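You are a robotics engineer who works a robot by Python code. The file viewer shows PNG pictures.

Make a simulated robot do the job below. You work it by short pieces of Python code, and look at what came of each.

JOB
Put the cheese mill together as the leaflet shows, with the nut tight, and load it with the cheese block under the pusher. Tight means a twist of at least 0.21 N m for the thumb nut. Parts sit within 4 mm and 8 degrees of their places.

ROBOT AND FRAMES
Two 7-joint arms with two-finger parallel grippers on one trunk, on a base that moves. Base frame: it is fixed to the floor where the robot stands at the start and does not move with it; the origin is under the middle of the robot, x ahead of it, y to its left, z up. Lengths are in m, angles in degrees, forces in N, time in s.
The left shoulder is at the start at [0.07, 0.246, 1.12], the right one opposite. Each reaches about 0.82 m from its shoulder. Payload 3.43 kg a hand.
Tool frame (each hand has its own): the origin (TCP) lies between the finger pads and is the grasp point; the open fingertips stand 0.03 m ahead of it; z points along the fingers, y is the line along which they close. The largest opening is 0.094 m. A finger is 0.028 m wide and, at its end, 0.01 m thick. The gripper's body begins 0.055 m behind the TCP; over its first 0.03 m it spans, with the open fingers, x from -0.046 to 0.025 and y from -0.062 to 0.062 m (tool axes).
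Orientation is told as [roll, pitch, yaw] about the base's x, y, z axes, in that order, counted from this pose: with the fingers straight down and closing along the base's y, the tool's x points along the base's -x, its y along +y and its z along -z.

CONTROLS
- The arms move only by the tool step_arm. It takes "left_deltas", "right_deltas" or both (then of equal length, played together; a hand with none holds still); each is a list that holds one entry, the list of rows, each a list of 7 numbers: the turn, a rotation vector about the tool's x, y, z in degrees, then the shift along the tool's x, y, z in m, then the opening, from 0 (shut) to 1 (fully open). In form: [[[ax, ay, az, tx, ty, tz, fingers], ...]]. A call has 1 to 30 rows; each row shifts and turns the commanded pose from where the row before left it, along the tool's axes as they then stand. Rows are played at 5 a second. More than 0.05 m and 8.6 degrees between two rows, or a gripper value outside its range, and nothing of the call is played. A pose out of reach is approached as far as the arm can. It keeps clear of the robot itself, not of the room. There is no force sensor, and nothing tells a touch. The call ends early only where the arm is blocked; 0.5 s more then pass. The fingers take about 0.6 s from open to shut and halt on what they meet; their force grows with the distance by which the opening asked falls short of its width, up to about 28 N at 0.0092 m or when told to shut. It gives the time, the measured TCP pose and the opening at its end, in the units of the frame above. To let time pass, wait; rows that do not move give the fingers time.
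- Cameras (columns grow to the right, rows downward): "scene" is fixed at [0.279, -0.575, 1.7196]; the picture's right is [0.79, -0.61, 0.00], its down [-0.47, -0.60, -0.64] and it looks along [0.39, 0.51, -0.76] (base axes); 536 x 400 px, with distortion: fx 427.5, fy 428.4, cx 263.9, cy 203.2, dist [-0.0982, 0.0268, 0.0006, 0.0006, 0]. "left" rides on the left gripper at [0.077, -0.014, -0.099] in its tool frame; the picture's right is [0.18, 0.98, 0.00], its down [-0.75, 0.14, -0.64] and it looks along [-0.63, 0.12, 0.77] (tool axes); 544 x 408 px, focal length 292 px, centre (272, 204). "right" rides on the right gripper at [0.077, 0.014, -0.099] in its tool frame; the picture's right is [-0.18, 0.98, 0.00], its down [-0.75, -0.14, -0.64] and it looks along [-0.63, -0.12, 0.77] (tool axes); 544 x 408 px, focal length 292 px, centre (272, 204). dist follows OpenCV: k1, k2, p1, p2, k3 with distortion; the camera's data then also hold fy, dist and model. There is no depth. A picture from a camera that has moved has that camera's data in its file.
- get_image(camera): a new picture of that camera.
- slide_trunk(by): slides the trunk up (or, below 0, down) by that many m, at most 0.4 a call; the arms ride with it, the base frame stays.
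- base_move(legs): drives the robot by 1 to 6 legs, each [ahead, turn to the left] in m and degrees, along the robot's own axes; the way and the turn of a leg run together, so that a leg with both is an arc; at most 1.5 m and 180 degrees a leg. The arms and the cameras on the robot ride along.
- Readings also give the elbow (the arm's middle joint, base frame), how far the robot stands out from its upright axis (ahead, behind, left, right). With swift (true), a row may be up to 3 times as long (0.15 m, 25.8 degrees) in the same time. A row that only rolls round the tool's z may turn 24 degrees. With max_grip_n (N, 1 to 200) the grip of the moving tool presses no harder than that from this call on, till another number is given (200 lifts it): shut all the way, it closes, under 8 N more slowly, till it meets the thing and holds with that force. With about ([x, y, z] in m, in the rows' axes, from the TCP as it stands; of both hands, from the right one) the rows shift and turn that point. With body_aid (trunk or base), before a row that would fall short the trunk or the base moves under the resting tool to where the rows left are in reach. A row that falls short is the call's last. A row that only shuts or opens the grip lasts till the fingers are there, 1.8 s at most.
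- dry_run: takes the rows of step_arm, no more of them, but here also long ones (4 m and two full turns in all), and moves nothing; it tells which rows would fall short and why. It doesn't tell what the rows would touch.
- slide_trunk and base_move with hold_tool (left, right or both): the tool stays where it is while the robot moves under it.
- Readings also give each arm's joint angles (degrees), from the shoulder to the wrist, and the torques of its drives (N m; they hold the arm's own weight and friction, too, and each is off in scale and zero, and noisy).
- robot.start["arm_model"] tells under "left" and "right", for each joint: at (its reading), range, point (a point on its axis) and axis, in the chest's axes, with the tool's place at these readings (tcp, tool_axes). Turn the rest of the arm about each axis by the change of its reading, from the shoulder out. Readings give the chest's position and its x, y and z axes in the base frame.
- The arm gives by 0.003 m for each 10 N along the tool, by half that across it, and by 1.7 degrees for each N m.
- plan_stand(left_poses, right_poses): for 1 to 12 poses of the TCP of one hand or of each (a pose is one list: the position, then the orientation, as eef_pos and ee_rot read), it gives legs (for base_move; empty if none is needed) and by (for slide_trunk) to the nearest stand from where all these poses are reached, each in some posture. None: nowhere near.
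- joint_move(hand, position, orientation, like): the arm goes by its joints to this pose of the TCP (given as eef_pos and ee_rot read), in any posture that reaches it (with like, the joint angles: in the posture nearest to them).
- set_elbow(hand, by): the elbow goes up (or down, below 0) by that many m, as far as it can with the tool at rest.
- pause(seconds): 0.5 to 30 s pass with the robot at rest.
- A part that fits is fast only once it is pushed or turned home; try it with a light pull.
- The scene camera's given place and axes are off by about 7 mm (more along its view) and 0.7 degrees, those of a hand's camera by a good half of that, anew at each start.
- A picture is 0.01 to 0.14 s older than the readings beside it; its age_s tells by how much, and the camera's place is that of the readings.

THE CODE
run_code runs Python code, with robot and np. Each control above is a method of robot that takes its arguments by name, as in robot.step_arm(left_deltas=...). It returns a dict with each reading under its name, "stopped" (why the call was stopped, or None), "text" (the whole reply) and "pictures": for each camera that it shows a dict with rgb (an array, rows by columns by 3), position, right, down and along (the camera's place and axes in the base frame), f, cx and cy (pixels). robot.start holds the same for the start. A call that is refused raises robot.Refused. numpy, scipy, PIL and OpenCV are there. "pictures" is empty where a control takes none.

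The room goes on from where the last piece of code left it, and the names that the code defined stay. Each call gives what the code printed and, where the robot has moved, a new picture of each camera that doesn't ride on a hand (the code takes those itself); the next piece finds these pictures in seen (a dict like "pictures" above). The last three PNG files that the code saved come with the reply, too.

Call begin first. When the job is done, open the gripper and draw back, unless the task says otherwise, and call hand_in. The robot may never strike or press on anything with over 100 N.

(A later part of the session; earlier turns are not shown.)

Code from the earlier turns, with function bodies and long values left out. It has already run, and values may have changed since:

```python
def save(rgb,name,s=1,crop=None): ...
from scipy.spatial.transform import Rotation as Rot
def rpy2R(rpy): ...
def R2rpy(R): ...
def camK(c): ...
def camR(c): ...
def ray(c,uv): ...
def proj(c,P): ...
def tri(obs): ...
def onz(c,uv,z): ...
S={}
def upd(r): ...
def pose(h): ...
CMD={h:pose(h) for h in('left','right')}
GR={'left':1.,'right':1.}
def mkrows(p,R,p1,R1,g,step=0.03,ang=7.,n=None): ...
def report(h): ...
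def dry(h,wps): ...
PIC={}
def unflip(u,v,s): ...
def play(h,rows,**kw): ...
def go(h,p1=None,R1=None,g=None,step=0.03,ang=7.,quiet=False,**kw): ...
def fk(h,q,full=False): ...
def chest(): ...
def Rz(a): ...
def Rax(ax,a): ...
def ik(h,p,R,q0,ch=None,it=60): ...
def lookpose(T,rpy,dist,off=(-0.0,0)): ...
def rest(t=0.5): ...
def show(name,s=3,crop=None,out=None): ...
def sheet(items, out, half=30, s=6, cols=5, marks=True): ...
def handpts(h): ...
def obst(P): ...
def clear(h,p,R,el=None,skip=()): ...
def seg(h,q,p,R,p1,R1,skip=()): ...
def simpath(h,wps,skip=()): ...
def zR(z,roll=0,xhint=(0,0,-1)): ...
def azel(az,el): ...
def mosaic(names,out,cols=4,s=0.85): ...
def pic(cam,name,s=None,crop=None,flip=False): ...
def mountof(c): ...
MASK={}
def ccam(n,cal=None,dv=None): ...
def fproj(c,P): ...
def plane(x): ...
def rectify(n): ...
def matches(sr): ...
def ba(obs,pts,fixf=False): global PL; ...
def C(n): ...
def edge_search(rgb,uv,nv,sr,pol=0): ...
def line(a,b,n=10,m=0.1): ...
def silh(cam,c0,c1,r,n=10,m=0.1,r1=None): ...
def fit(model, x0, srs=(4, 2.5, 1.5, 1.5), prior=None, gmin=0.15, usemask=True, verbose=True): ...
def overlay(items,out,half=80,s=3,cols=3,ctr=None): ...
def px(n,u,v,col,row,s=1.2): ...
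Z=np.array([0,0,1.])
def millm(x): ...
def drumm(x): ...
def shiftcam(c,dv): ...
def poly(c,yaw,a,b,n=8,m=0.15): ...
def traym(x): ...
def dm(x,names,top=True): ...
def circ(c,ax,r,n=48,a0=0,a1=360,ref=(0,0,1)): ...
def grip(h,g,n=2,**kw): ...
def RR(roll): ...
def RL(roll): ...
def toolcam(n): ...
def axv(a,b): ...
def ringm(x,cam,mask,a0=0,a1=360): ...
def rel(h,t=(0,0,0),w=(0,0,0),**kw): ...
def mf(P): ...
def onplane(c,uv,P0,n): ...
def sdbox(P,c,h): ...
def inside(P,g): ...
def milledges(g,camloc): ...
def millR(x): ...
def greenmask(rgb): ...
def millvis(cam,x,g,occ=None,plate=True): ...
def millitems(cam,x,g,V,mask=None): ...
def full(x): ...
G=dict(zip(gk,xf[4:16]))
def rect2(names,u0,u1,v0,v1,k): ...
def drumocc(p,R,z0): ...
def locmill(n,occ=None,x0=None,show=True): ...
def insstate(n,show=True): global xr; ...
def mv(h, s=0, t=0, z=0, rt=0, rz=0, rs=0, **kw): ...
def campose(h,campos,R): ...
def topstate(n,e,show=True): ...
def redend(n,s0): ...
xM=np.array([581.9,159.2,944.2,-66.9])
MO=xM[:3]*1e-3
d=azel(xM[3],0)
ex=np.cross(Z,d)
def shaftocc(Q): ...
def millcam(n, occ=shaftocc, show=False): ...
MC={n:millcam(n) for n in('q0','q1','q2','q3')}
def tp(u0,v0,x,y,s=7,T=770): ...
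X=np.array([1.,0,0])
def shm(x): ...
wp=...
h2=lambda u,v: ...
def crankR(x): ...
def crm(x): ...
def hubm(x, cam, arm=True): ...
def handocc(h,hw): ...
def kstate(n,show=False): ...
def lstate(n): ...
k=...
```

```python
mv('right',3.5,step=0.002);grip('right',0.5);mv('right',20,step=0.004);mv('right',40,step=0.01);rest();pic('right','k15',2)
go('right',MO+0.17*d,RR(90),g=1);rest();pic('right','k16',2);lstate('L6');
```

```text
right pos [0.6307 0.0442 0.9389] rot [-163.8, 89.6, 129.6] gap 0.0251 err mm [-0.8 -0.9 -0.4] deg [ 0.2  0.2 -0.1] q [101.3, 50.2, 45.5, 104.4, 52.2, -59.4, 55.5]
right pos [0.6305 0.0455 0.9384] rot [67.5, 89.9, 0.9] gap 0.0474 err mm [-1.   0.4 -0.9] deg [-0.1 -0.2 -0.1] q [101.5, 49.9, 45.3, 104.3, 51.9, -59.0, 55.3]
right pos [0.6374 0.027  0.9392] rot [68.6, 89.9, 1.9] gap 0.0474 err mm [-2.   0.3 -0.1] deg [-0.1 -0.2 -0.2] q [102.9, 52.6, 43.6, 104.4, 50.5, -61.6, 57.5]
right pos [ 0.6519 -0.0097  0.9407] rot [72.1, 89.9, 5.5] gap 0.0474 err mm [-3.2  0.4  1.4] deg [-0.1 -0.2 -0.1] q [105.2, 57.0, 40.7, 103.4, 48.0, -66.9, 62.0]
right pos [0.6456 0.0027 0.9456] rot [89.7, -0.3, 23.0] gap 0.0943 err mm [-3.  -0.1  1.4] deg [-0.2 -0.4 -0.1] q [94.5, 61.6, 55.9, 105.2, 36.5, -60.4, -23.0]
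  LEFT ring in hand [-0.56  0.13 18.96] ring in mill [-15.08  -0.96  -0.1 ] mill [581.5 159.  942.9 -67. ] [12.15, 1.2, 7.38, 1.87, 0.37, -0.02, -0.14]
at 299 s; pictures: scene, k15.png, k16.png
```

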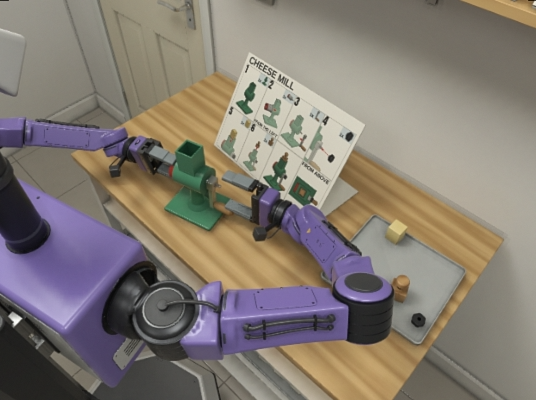

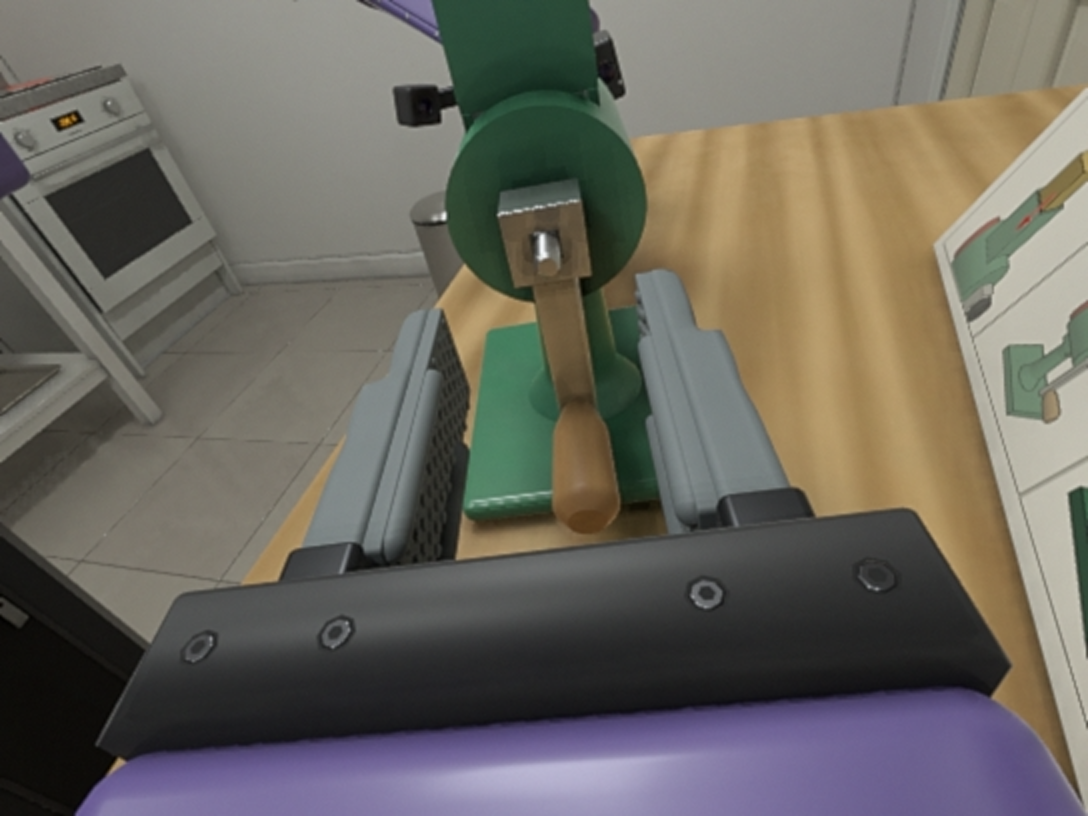

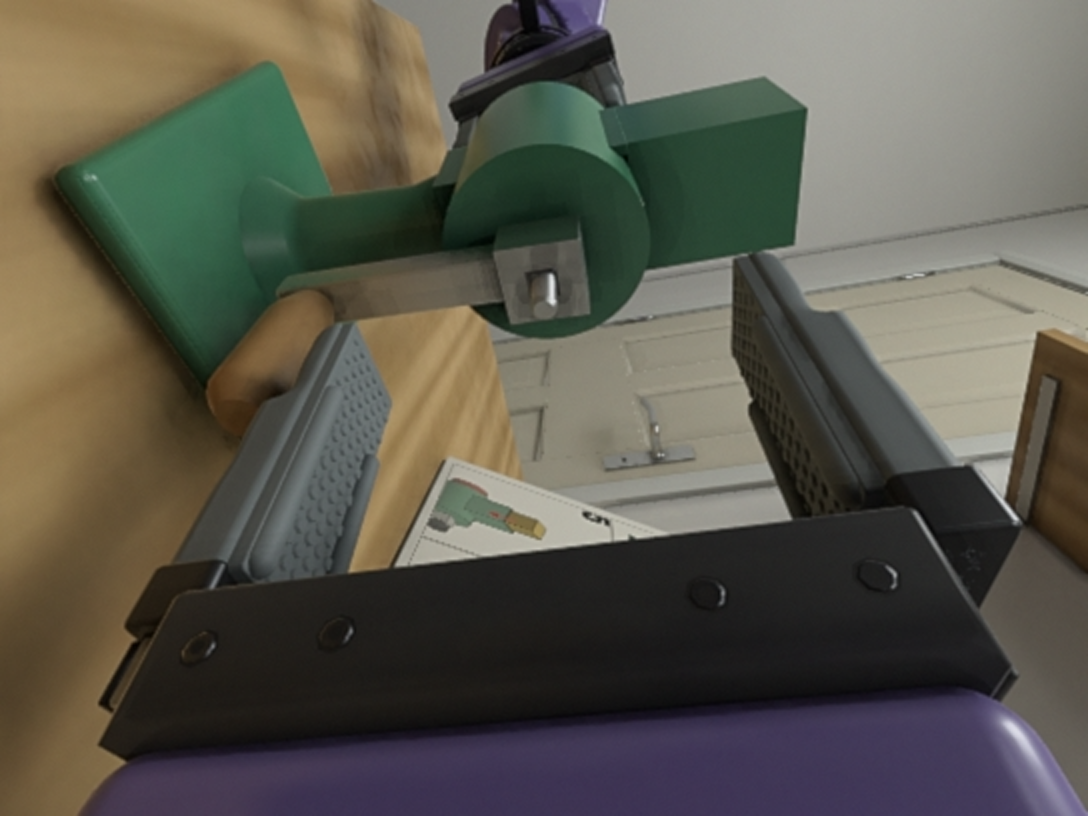

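```python
def crankocc(Q):
    q=Q-MO;s=q@d;t=q@ex;z=q[...,2]
    return shaftocc(Q)|((abs(t)<0.0145)&(s>0.087)&(s<0.107)&(z<0.0135)&(z>-0.095))|((np.hypot(t,z+0.079)<0.014)&(s>0.09)&(s<0.16))
MC.update({n:millcam(n,crankocc) for n in('k15','k16')})
print('tip',tri([(MC['k15'],h2(546,267)),(MC['k16'],h2(544,310))]))
for a,b in[((499,215),(496,263)),((582,203),(583,238)),((591,276),(589,316))][:1]:pass
print('hub corner',tri([(MC['k15'],h2(499,215)),(MC['k16'],h2(583,239))]))
print('hub corner',tri([(MC['k15'],h2(591,276)),(MC['k16'],h2(511,324))]))
print('hub inner corner',tri([(MC['k15'],h2(502,191)),(MC['k16'],h2(578,216))]))
nut=np.array([0.805,-0.4655,0.8405])
wn=[(MO+0.23*d,RR(90)),wp[1],([0.78,-0.33,1.06],rpy2R([0,0,20])),(nut+Z*0.11,rpy2R([0,0,10]))]
simpath('right',wn,skip=('tray',))
go('right',*wn[0],g=0.55,step=0.015)
for w in wn[1:]:go('right',*w,quiet=True)
rest();pic('right','n0',2);
```

```text
x [581.75 159.59 943.85 -66.97] 
sd [0.15 0.18 0.07 0.1 ] n 70 med 0.08
x [581.37 158.6  945.02 -66.64] 
sd [0.07 0.18 0.05 0.06] n 89 med 0.16
tip (array([ 0.1216,  0.    , -0.0009]), [array([0., 0.]), array([ 0., -0.])])
hub corner (array([ 0.1076, -0.0126,  0.0126]), [array([-0.8, -0.9]), array([-0.9,  0.8])])
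hub corner (array([ 0.1059,  0.0126, -0.0143]), [array([-0.2, -0.3]), array([-0.2,  0.3])])
hub inner corner (array([ 0.0887, -0.0123,  0.0125]), [array([0., 0.]), array([ 0., -0.])])
[ 0.672 -0.052  0.944] [90. -0. 23.] q [ 96.  68.  54. 101.  35. -71. -16.] err 0.0000 clear 0.039 table jump 6 elbow [ 0.57 -0.46  1.12]
[ 0.688 -0.089  1.064] [55.  8. 17.] q [138.  73.  45. 109.  -5. -75.  48.] err 0.0001 clear 0.079 table jump 17 elbow [ 0.53 -0.49  1.18]
[ 0.78 -0.33  1.06] [ 0.  0. 20.] q [ 156.   78.   37.   97.  -33. -126.   62.] err 0.0000 clear 0.151 leaf jump 8 elbow [ 0.5  -0.51  1.18]
[ 0.805 -0.466  0.95 ] [ 0.  0. 10.] q [ 154.   94.   33.   85.  -54. -120.   47.] err 0.0000 clear 0.090 table jump 5 elbow [ 0.48 -0.53  1.1 ]
right pos [ 0.6679 -0.0532  0.9451] rot [89.8, 0.0, 23.0] gap 0.052 err mm [-4.2 -0.8  0.9] deg [-0.2 -0.1 -0.1] q [96.7, 67.9, 53.3, 102.3, 34.8, -70.2, -16.4]
at 307 s; pictures: scene, n0.png
```

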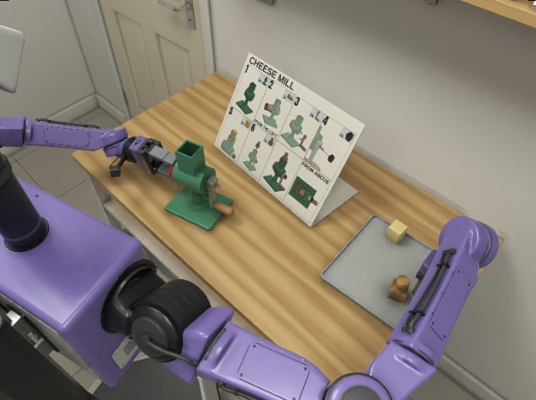

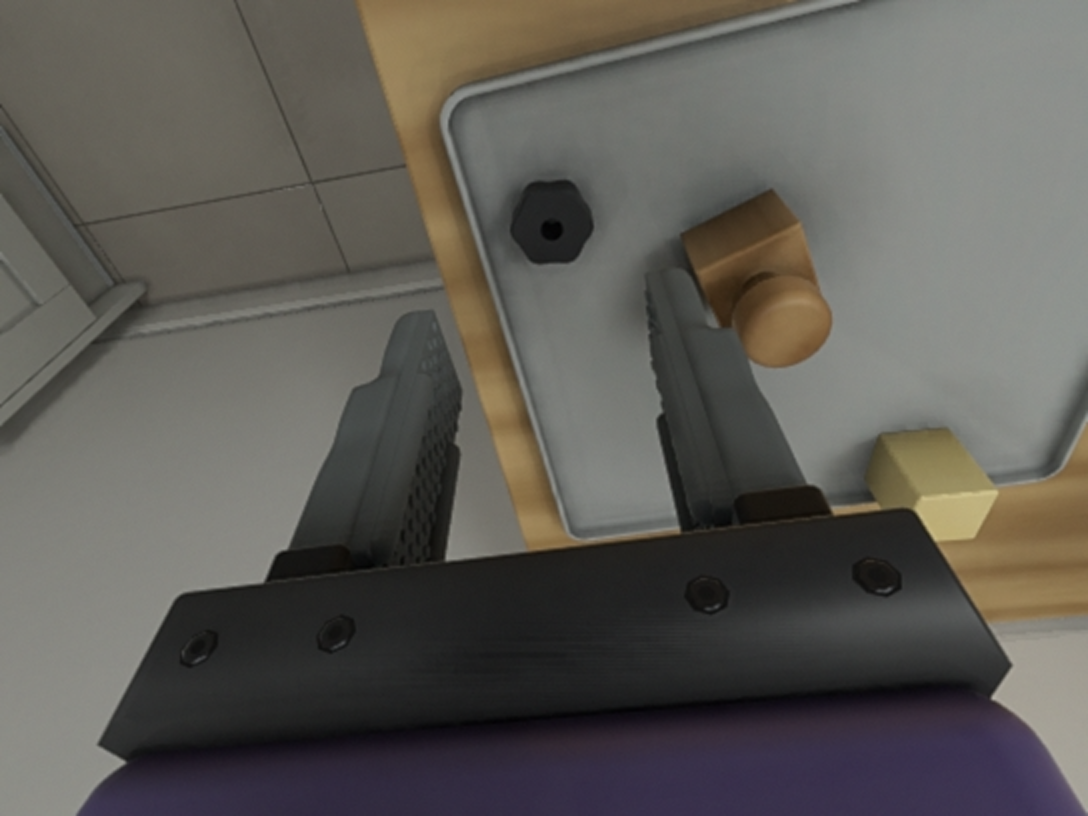

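```python
report('right')
def lobes(c,ax,ref,r0,a,phi,n=60,a2=0):
    ax=np.array(ax,float);u=np.array(ref,float);v=np.cross(ax,u);th=np.radians(np.linspace(0,360,n,endpoint=False))
    k=6*(th-np.radians(phi));r=r0+a*np.cos(k)+a2*np.cos(2*k)
    return c+r[:,None]*(np.cos(th)[:,None]*u+np.sin(th)[:,None]*v)
nn=['t0','t1','t2','k1','n0'];CC={n:C(n) for n in nn}
def nutm(x):
    out=[];c=x[:3]*1e-3
    for i,n in enumerate(nn):
        cam=shiftcam(CC[n],x[8+3*i:11+3*i]);e=CC[n]['position']-nut;a0=np.degrees(np.arctan2(e[1],e[0]))
        ref=azel(a0+80,0);P=lobes(c,Z,ref,x[3]*1e-3,x[4]*1e-3,x[5]-(a0+80),60,x[7]*1e-3)[:34]
        out+=[(cam,None,P),(cam,None,circ(c,Z,x[6]*1e-3,16))]
    return out
best=None
for ph in(0,20,40):
    xn=fit(nutm,np.r_[nut*1e3,15,0.8,ph,4,0,np.zeros(15)],srs=(4,3,2,1.2),prior=np.r_[3,3,3,3,1,30,1,.3,np.ones(15)*0.8])
overlay(nutm(xn),'ov',32,6,5)
```

```text
right pos [ 0.7993 -0.4667  0.9508] rot [-0.4, 0.0, 9.9] gap 0.052 err mm [-5.7 -1.2  0.3] deg [-0.4 -0.1 -0.1] q [149.1, 95.6, 38.3, 86.3, -54.8, -119.9, 47.6]
x [ 804.13 -464.6   841.04   14.52   -0.79    2.25    3.79    0.04   -1.29   -0.26   -0.33   -0.74   -1.19    0.78    0.37    0.6    -0.12    0.87   -0.14
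   -0.27    0.85    0.92   -0.1 ] 
sd [0.39 0.46 0.84 0.06 0.04 0.46 0.04 0.04 0.47 0.45 0.66 0.38 0.55 0.66 0.4  0.42 0.7  0.69 0.44 0.67 0.49 0.46 0.64] n 233 med 0.16
x [ 804.13 -464.6   841.04   14.52    0.79   32.25    3.79    0.04   -1.29   -0.26   -0.33   -0.74   -1.19    0.78    0.37    0.6    -0.12    0.87   -0.14
   -0.27    0.85    0.92   -0.1 ] 
sd [0.39 0.46 0.84 0.06 0.04 0.45 0.04 0.04 0.47 0.45 0.66 0.38 0.55 0.66 0.4  0.42 0.7  0.69 0.44 0.67 0.49 0.46 0.64] n 233 med 0.16
x [ 804.13 -464.6   841.04   14.52    0.79   32.25    3.79    0.03   -1.29   -0.26   -0.33   -0.74   -1.19    0.78    0.37    0.6    -0.12    0.87   -0.14
   -0.27    0.85    0.92   -0.1 ] 
sd [0.39 0.46 0.84 0.06 0.04 0.45 0.04 0.04 0.47 0.45 0.66 0.38 0.55 0.66 0.4  0.42 0.7  0.69 0.44 0.67 0.49 0.46 0.64] n 233 med 0.16
at 307 s; pictures: ov.png
```

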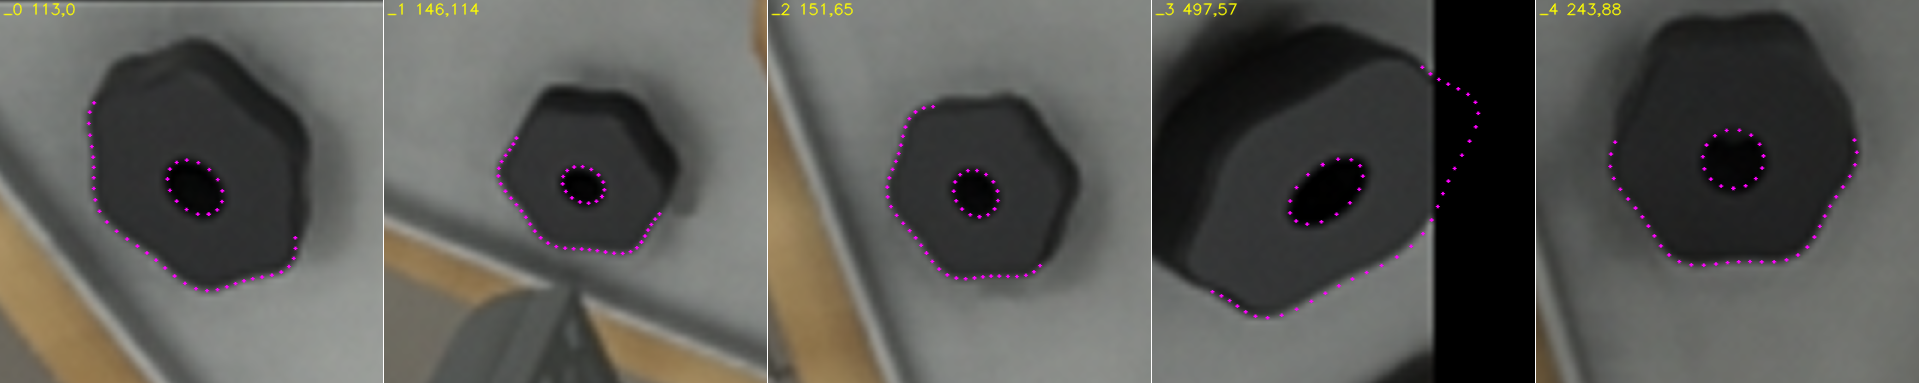

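```python
def sync(h):
    c=pic(h,'_s');p,R=C('_s')['tool'];p2,R2=pose(h)
    CMD[h]=(0.6*p+0.4*p2,Rot.from_matrix([R,R2]).mean().as_matrix());del PIC['_s']
sync('right');nut=xn[:3]*1e-3
go('right',nut+Z*0.05,rpy2R([0,0,32.25]),g=0.48,step=0.015);rest();pic('right','n1',2)
ZT=np.array([0,0,1.])
def nuth(x,cam,full=True):
    # tool frame; x: centre of outer face (mm), lobe angle, tilt a,b
    c=x[:3]*1e-3;a=axv(x[4],x[5]);ref=np.cross(np.cross(a,X),a);ref/=np.linalg.norm(ref)
    P=lobes(c,a,ref,0.01452,0.00079,x[3],72);Pb=lobes(c+a*NT*1e-3,a,ref,0.01452,0.00079,x[3],72)
    out=[(cam,None,P[19:54] if full else P[24:49]),(cam,None,circ(c,a,0.00385,20)),(cam,None,np.vstack([Pb[-11:],Pb[:12]]))]
    return out
NT=10.
cam=toolcam('n1');xq=fit(lambda x:nuth(x,cam)[:2],[0,0,50,0,0,0],srs=(5,3,2,1.2),prior=np.array([3,3,3,5,.3,.3]));overlay(nuth(xq,cam),'ov',45,8,1)
```

```text
right pos [ 0.8051 -0.4647  0.8927] rot [0.4, -0.2, 32.2] gap 0.0449 err mm [ 1.  -0.1  1.7] deg [ 0.4  0.  -0. ] q [146.7, 93.8, 30.0, 84.3, -59.7, -104.2, 16.8]
x [ 1.02 -0.81 52.97 -0.24 -0.   -0.01] 
sd [0.34 0.08 0.57 0.7  0.28 0.28] n 55 med 0.15
at 309 s; pictures: scene, n1.png, ov.png
```

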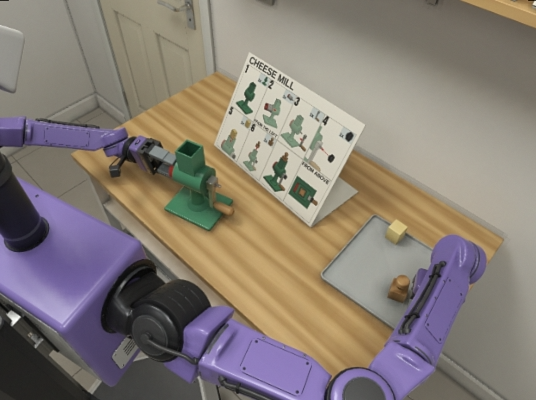

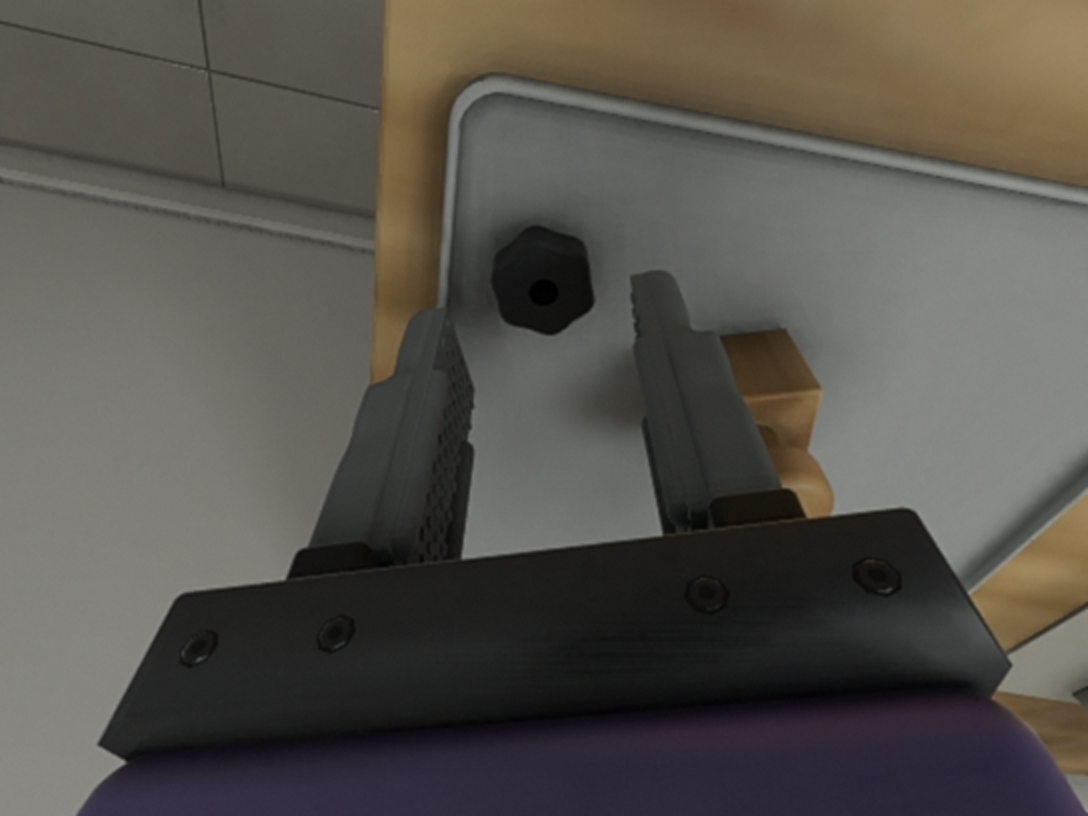

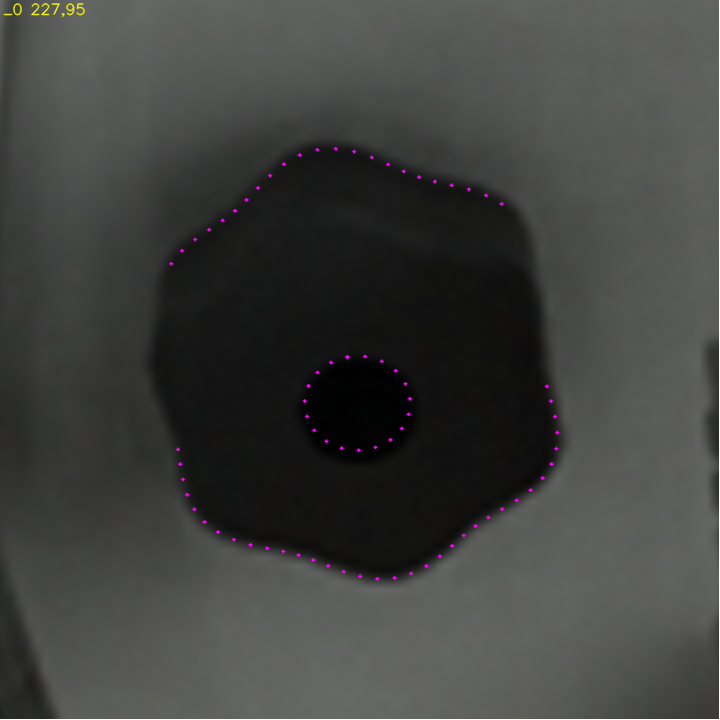

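```python
go('right',nut+Z*0.085,step=0.015,quiet=True)
go('right',nut+Z*0.085,rpy2R([0,0,92.25]),quiet=True)
go('right',nut+Z*0.045,step=0.01);rest();pic('right','n2',2)
def nuth(x,cam,full=True):
    c=x[:3]*1e-3;a=axv(x[4],x[5]);ref=np.cross(np.cross(a,X),a);ref/=np.linalg.norm(ref)
    P=lobes(c+a*0.0008,a,ref,0.01452,0.00079,x[3],72);Pb=lobes(c+a*0.0108,a,ref,0.01452,0.00079,x[3],72)
    return [(cam,None,P[19:54] if full else P[26:47]),(cam,None,np.vstack([Pb[-9:],Pb[:10]])),(cam,None,circ(c,a,0.004,20))]
cam=toolcam('n2');xq=fit(lambda x:nuth(x,cam)[:2],[0,0,45,0,0,0],srs=(5,3,2,1.2),prior=np.array([3,3,3,5,.3,.3]));overlay(nuth(xq,cam),'ov',45,8,1)
print(C('n2')['tool'][0],C('n2')['tool'][0]+C('n2')['tool'][1]@xq[:3]*1e-3)
```

```text
right pos [ 0.8063 -0.4642  0.8863] rot [0.3, -0.2, 92.0] gap 0.0449 err mm [2.2 0.4 0.3] deg [ 0.2  0.3 -0.2] q [146.1, 92.4, 28.2, 83.8, -59.6, -101.7, -44.1]
x [ 4.03  2.11 42.21 -0.32  0.01 -0.02] 
sd [0.13 0.05 0.24 0.47 0.29 0.29] n 54 med 0.06
[ 0.807  -0.4627  0.8849] [ 0.805  -0.4666  0.8427]
at 315 s; pictures: scene, n2.png, ov.png
```

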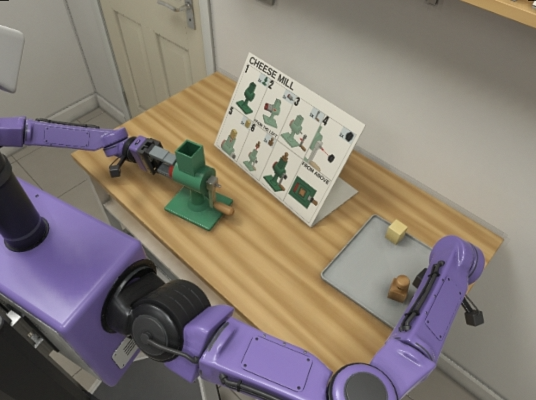

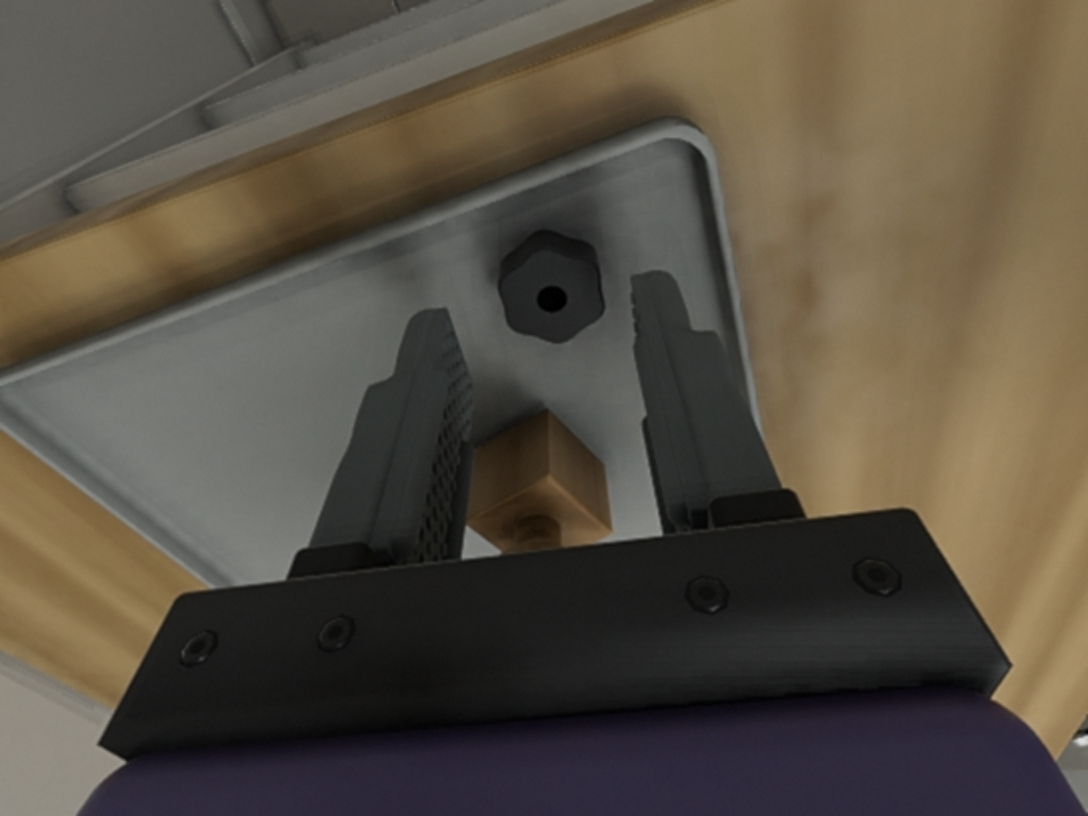

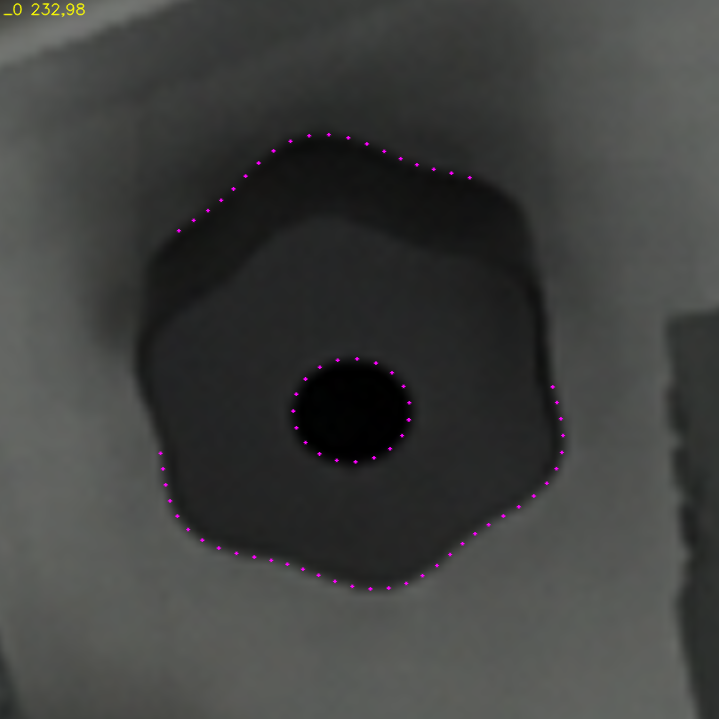

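```python
rel('right',(3.6,2.1,8),step=0.004,quiet=True);rel('right',(0,0,14.5),step=0.004);rest();pic('right','n3')
cam=toolcam('n3');xq=fit(lambda x:nuth(x,cam)[:2],[0,0,20,0,0,0],srs=(5,3,2,1.2),prior=np.array([3,3,3,5,.3,.3]));overlay(nuth(xq,cam),'ov',70,6,1)
print(C('n3')['tool'][0],C('n3')['tool'][0]+C('n3')['tool'][1]@xq[:3]*1e-3)
```

```text
right pos [ 0.8051 -0.4674  0.8633] rot [0.3, -0.2, 92.0] gap 0.0449 err mm [ 2.9  0.9 -0.2] deg [ 0.2  0.3 -0.2] q [144.9, 92.3, 26.5, 83.0, -60.7, -97.7, -46.5]
x [ 0.18  0.73 20.74 -0.6   0.01  0.06] 
sd [0.13 0.05 0.21 0.47 0.29 0.28] n 54 med 0.08
[ 0.8059 -0.4662  0.8635] [ 0.8051 -0.4664  0.8427]
at 318 s; pictures: scene, ov.png
```

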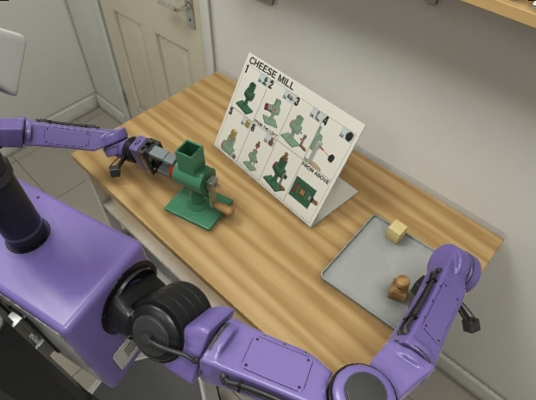

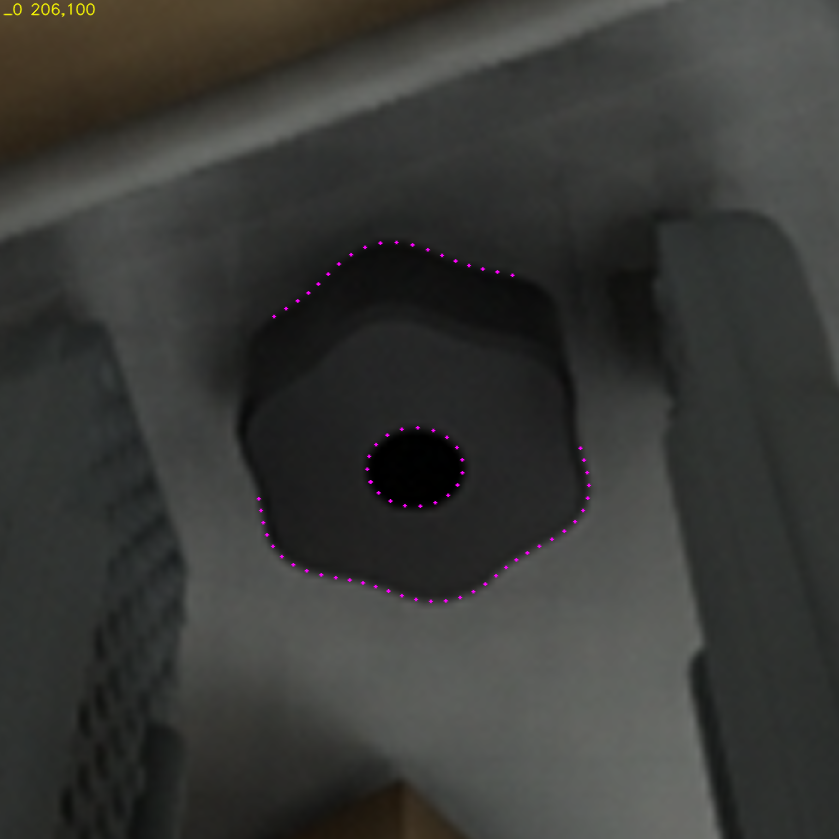

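```python
rel('right',(-0.2,0.5,2),step=0.002,quiet=True)
grip('right',0,max_grip_n=12);grip('right',0,max_grip_n=200)
rel('right',(0,0,-20),step=0.005,quiet=True);rel('right',(0,0,-80),step=0.015);rest();pic('right','n4',2)
cam=toolcam('n4');xq=fit(lambda x:nuth(x,cam,False)[:2],[0,0,19,0,0,0],srs=(4,3,2,1.2),prior=np.array([3,1,3,2,.3,.3]));overlay(nuth(xq,cam,False),'ov',70,6,1)
```

```text
right pos [ 0.8038 -0.4662  0.8628] rot [0.2, -0.1, 92.0] gap 0.0272 err mm [2.1 1.9 1.3] deg [ 0.1  0.2 -0.2] q [144.8, 92.5, 26.5, 83.4, -61.2, -97.5, -46.3]
right pos [ 0.8033 -0.4663  0.8628] rot [0.2, -0.1, 92.0] gap 0.0267 err mm [1.6 1.8 1.3] deg [ 0.1  0.2 -0.2] q [144.9, 92.9, 26.7, 83.6, -61.5, -97.8, -46.2]
right pos [ 0.8045 -0.4681  0.9596] rot [0.2, 0.0, 92.1] gap 0.027 err mm [ 2.8 -0.  -1.9] deg [-0.   0.2 -0.1] q [149.5, 93.5, 38.6, 84.3, -52.3, -120.9, -34.8]
x [ 0.24  0.08 20.35 -0.4   0.03 -0.01] 
sd [0.15 0.08 0.26 0.52 0.29 0.29] n 40 med 0.10
at 325 s; pictures: scene, n4.png, ov.png
```

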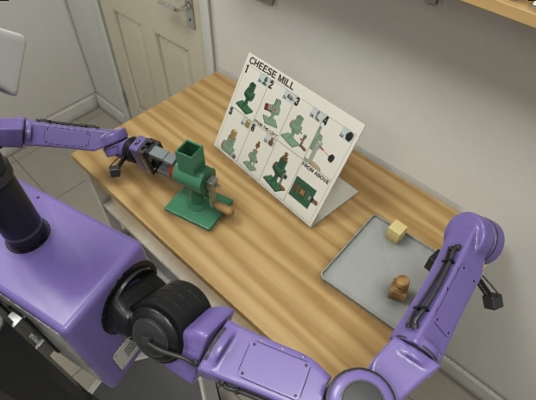

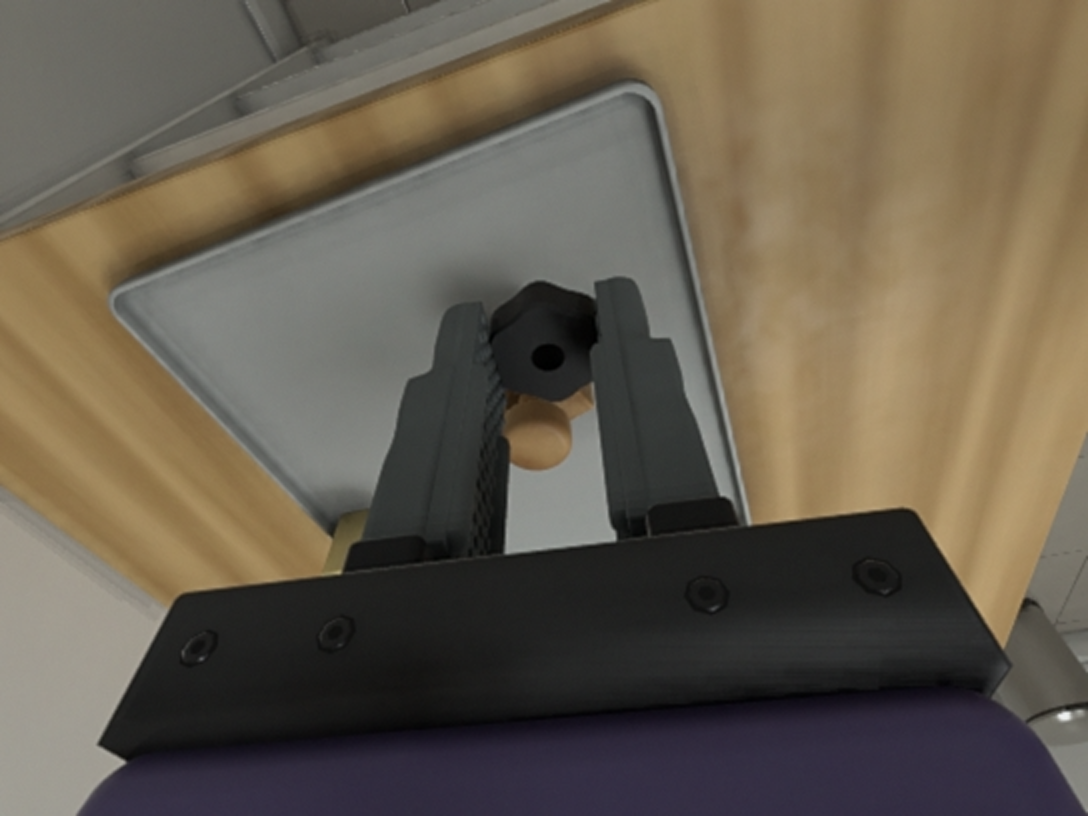

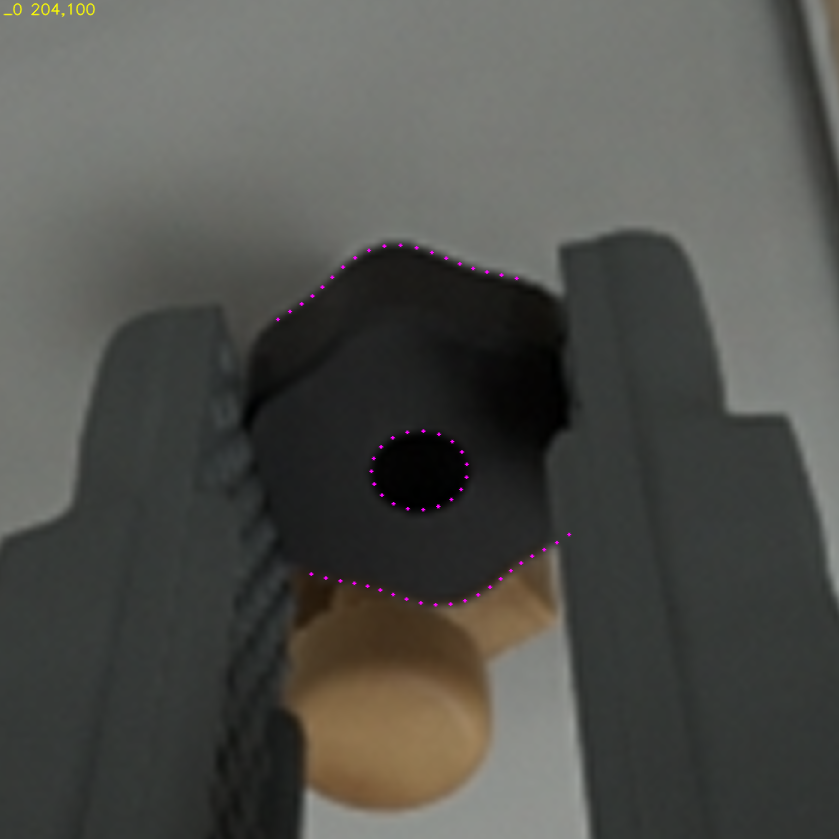

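```python
NUT=np.array([0.1,0.05,20.5]);TIP=np.array([121.5,0.0,-0.9])
wb=[([0.78,-0.33,1.06],rpy2R([0,0,50])),(wp[1][0],zR(azel(113,35),75)),(MO+0.23*d+0.01*Z,RR(70))]
simpath('right',wb+[(MO+0.16*d,RR(70)),(MO+0.16*d,RR(160)),(MO+0.16*d,RR(250)),(MO+0.143*d,RR(250))],skip=('mill','tray'))
for w in wb:go('right',*w,step=0.02,quiet=True)
rest();sync('right');go('right',MO+0.18*d-0.0009*Z,RR(70),step=0.01);rest()
def nstate(n,show=False,held=True):
    pic('right',n);p,R=pose('right')
    def occ(Q):
        q=(Q-p)@R;return crankocc(Q)|((abs(q[...,0])<0.017)&(abs(q[...,1])<0.034+S['right_finger_gap']-0.027)&(q[...,2]<0.036)&(q[...,2]>-0.06))
    cam=C(n);V=millvis(cam,xM,G,occ);V=[(k,r) for k,r in V if not 6<=k<14];m=MASK['right']
    x=fit(lambda x:millitems(cam,x,G,V,m),xM,srs=(4,2.5,1.5,1.2),prior=np.array([3,3,3,0.3]),verbose=False)
    if show:overlay(millitems(cam,x,G,V),'ov_'+n,150,3,1)
    Rm=millR(x);pt,Rt=Rm.T@(cam['tool'][0]*1e3-x[:3]),Rm.T@cam['tool'][1]
    c=dict(cam);c['position']=Rm.T@(cam['position']-x[:3]*1e-3);c['R']=Rm.T@cam['R'];c['right'],c['down'],c['along']=c['R'].T;c['tool']=(pt*1e-3,Rt);MC[n]=c
    tc=toolcam(n);y=fit(lambda y:nuth(y,tc,False)[1:],np.r_[NUT,0,0,0],srs=(3,2,1.2),prior=np.array([1,1,1,2,.1,.1]),gmin=0.1,verbose=False) if held else np.r_[NUT,0]
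    o=pt+Rt@NUT;i=o+Rt[:,2]*18
    print(n,'nut outer',np.round(o,2),'inner',np.round(i,2),'tilt',np.round(np.degrees(Rt[1:,2]),2),'in hand',np.round(y[:4],1),'mill',np.round(x,1),'gap',S['right_finger_gap'],'tq',S['right_joint torques']);return o,i,Rt
o,i,Rt=nstate('n5',True);show('n5',2)
```

```text
[ 0.78 -0.33  1.06] [ 0.  0. 50.] q [ 152.   79.   42.   97.  -33. -127.   33.] err 0.0000 clear 0.120 table jump 16 elbow [ 0.51 -0.51  1.18]
[ 0.688 -0.089  1.064] [ 54. -12.  32.] q [135.  74.  48. 109.  -6. -75.  24.] err 0.0000 clear 0.133 leaf jump 9 elbow [ 0.53 -0.49  1.18]
[ 0.672 -0.052  0.954] [ 90. -20.  23.] q [ 97.  68.  54. 102.  35. -71. -35.] err 0.0002 clear 0.055 table jump 16 elbow [ 0.57 -0.46  1.12]
[0.645 0.012 0.944] [ 90. -20.  23.] q [ 93.  60.  57. 104.  37. -60. -44.] err 0.0000 clear 0.045 table jump 6 elbow [ 0.59 -0.42  1.11]
[0.645 0.012 0.944] [90. 70. 23.] q [105.  54.  42. 104.  50. -64.  39.] err 0.0002 clear 0.038 table jump 8 elbow [ 0.6  -0.4   1.15]
[0.645 0.012 0.944] [ -90.   20. -157.] q [113.  47.  30. 104.  63. -69. 124.] err 0.0002 clear 0.038 table jump 8 elbow [ 0.61 -0.38  1.18]
[0.638 0.028 0.944] [ -90.   20. -157.] q [112.  45.  31. 105.  64. -67. 122.] err 0.0001 clear 0.038 table jump 1 elbow [ 0.61 -0.37  1.18]
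right pos [ 0.6523 -0.0089  0.9413] rot [89.8, -20.2, 23.2] gap 0.027 err mm [-0.2 -2.5 -2. ] deg [-0.1 -0.3  0. ] q [95.6, 62.2, 54.0, 104.1, 37.2, -62.9, -42.4]
n5 nut outer [162.13  -2.18  -3.56] inner [144.13  -2.05  -3.65] tilt [ 0.41 -0.28] in hand [ 1.1  0.3 18.9  0.1] mill [581.6 160.7 945.4 -66.6] gap 0.027 tq [13.07, -1.14, 7.58, 0.38, 0.69, -0.4, 0.05]
at 334 s; pictures: scene, ov_n5.png, n5.png
```

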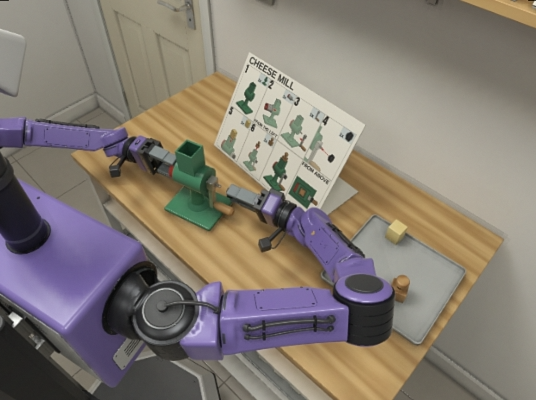

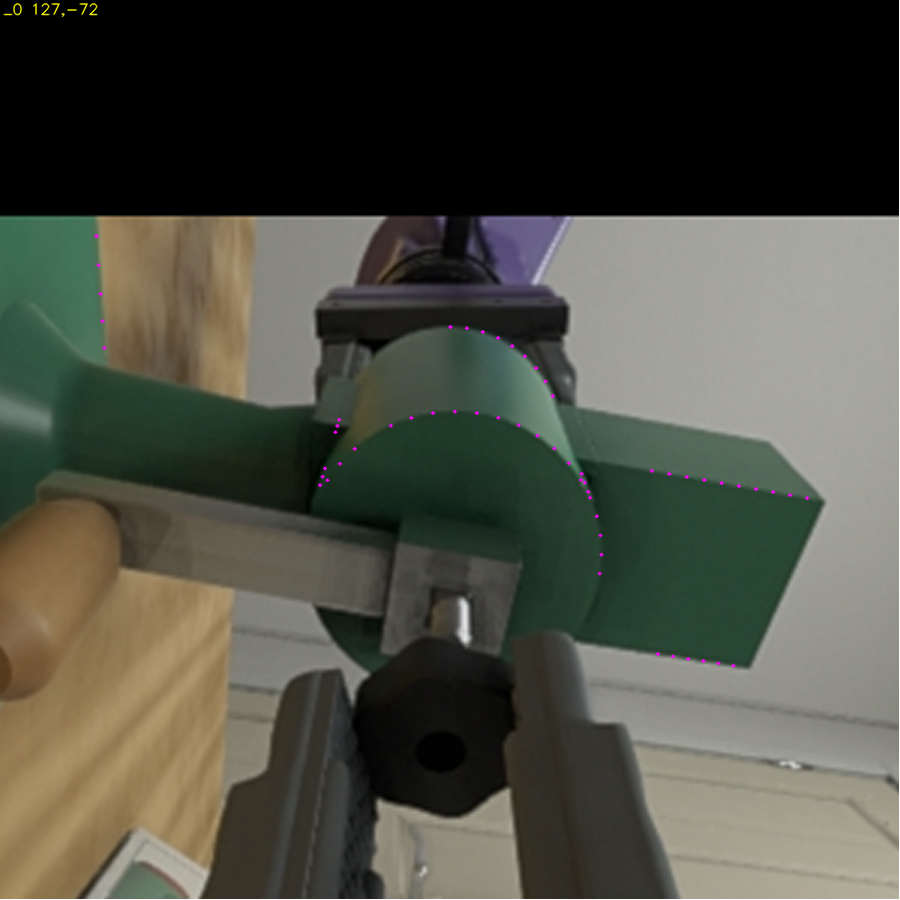

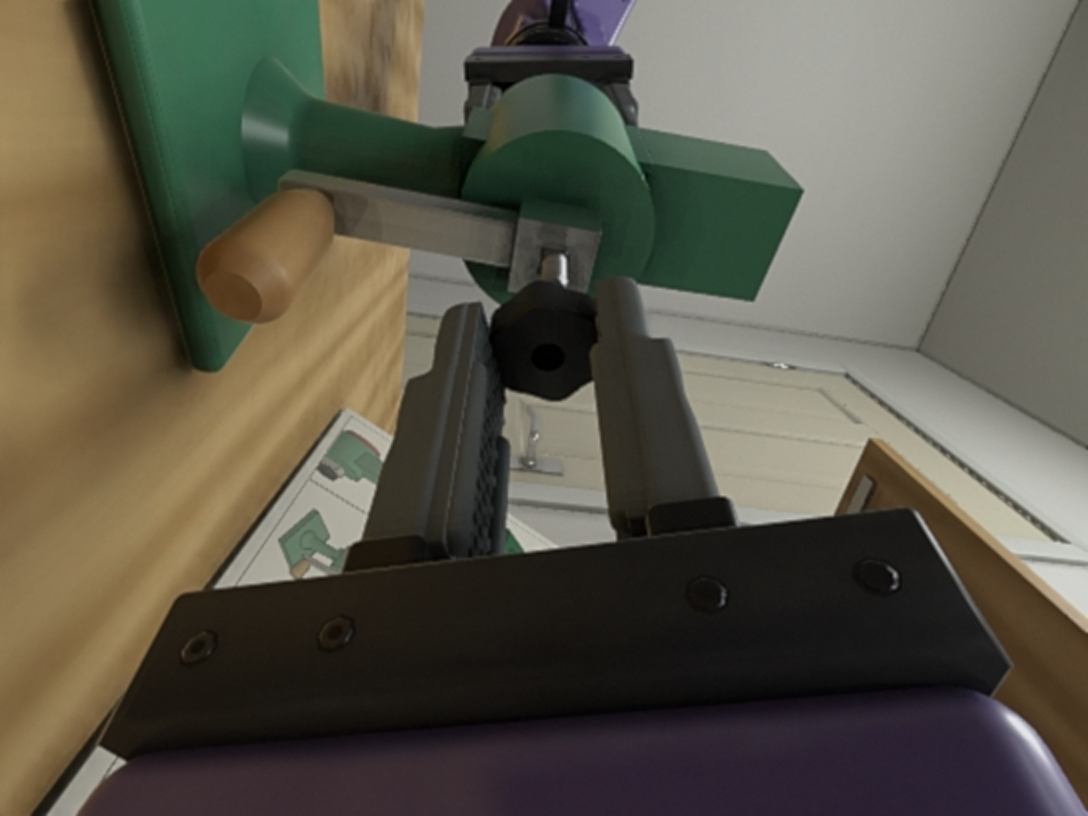

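```python
mv('right',127.5-i[0],TIP[1]-i[1],TIP[2]-i[2],rz=0.3,step=0.003);rest();o,i,Rt=nstate('n6')
def roll(deg,adv=0,stepdeg=15,quiet=True,**kw):
    n=int(np.ceil(abs(deg)/stepdeg));p,R=CMD['right']
    r=play('right',[[0,0,deg/n,0,0,adv*1e-3/n,float(GR['right'])]]*n,**kw)
    CMD['right']=(p+R[:,2]*adv*1e-3,R@Rz(deg))
    if not quiet:report('right')
    if r['short']:raise RuntimeError('short')
    return r
for k in range(4):
    roll(45,quiet=False);rest();nstate('f%d'%k)
roll(-180,stepdeg=22,quiet=False);rest();o,i,Rt=nstate('n7')
mosaic(['f0','f1','f2','f3'],'mo',2,1.4)
```

```text
right pos [0.6472 0.0097 0.9441] rot [89.8, -20.1, 23.7] gap 0.027 err mm [-0.7 -0.  -1.9] deg [-0.1 -0.2  0.2] q [95.3, 59.5, 55.0, 103.7, 38.0, -61.1, -43.1]
n6 nut outer [144.12   1.87  -0.53] inner [126.12   1.79  -0.58] tilt [-0.26 -0.18] in hand [ 0.1  0.1 20.5 -0. ] mill [580.6 158.8 946.1 -66.7] gap 0.027 tq [13.54, -1.12, 7.75, 0.59, 0.68, -0.36, 0.08]
right pos [0.6481 0.0078 0.9454] rot [90.2, 24.7, 23.6] gap 0.027 err mm [ 0.2 -1.9 -0.6] deg [ 0.3 -0.2  0.1] q [101.1, 57.3, 47.3, 103.8, 44.6, -63.2, -1.9]
f0 nut outer [145.44   0.9    0.83] inner [127.45   0.9    0.91] tilt [0.01 0.23] in hand [ 1.2  0.3 18.8 -0.1] mill [580.3 159.6 945.  -66.5] gap 0.027 tq [14.12, -1.2, 7.82, 0.14, 0.62, -0.46, 0.03]
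right pos [0.6481 0.0072 0.9465] rot [89.9, 69.5, 23.4] gap 0.027 err mm [ 0.2 -2.5  0.5] deg [ 0.2 -0.5  0.1] q [106.3, 54.2, 40.1, 103.9, 50.9, -65.3, 39.7]
f1 nut outer [145.61   2.21   0.12] inner [127.61   2.14   0.12] tilt [-0.22  0.  ] in hand [ 0.1  0.1 20.5  0. ] mill [581.2 158.7 945.9 -66.7] gap 0.027 tq [13.32, -2.38, 6.99, -0.53, 0.62, -0.41, 0.01]
right pos [0.6477 0.0086 0.9456] rot [-90.2, 65.4, -156.8] gap 0.027 err mm [-0.2 -1.1 -0.4] deg [ 0.2 -0.3 -0. ] q [110.5, 50.8, 34.0, 104.0, 57.2, -67.8, 81.9]
f2 nut outer [144.8    2.23   0.44] inner [126.8    2.06   0.5 ] tilt [-0.54  0.2 ] in hand [ 0.1  0.  20.5 -0. ] mill [581.5 159.3 945.1 -67.1] gap 0.027 tq [13.92, -2.19, 6.95, -0.92, 0.56, -0.54, 0.01]
right pos [0.6477 0.007  0.9459] rot [-90.0, 20.2, -156.7] gap 0.027 err mm [-0.2 -2.7 -0.1] deg [ 0.1 -0.2 -0.1] q [113.7, 47.5, 29.1, 103.9, 62.9, -70.7, 125.0]
f3 nut outer [144.84   2.97   0.31] inner [126.84   2.8    0.36] tilt [-0.54  0.17] in hand [ 1.3  0.3 18.8 -0.4] mill [582.1 159.  945.1 -67.2] gap 0.027 tq [13.73, -2.01, 6.47, -1.06, 0.58, -0.53, 0.02]
right pos [0.6492 0.0084 0.9444] rot [90.2, -20.2, 23.5] gap 0.027 err mm [ 1.3 -1.3 -1.6] deg [ 0.3 -0.1  0.2] q [94.2, 59.9, 56.1, 103.6, 37.4, -61.3, -42.7]
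n7 nut outer [146.41   1.43  -1.09] inner [128.41   1.36  -1.06] tilt [-0.25  0.1 ] in hand [ 1.2  0.3 18.9 -0.8] mill [580.2 162.6 946.  -66.7] gap 0.027 tq [13.89, -0.93, 7.66, 0.49, 0.72, -0.37, 0.11]
at 346 s; pictures: scene, mo.png
```

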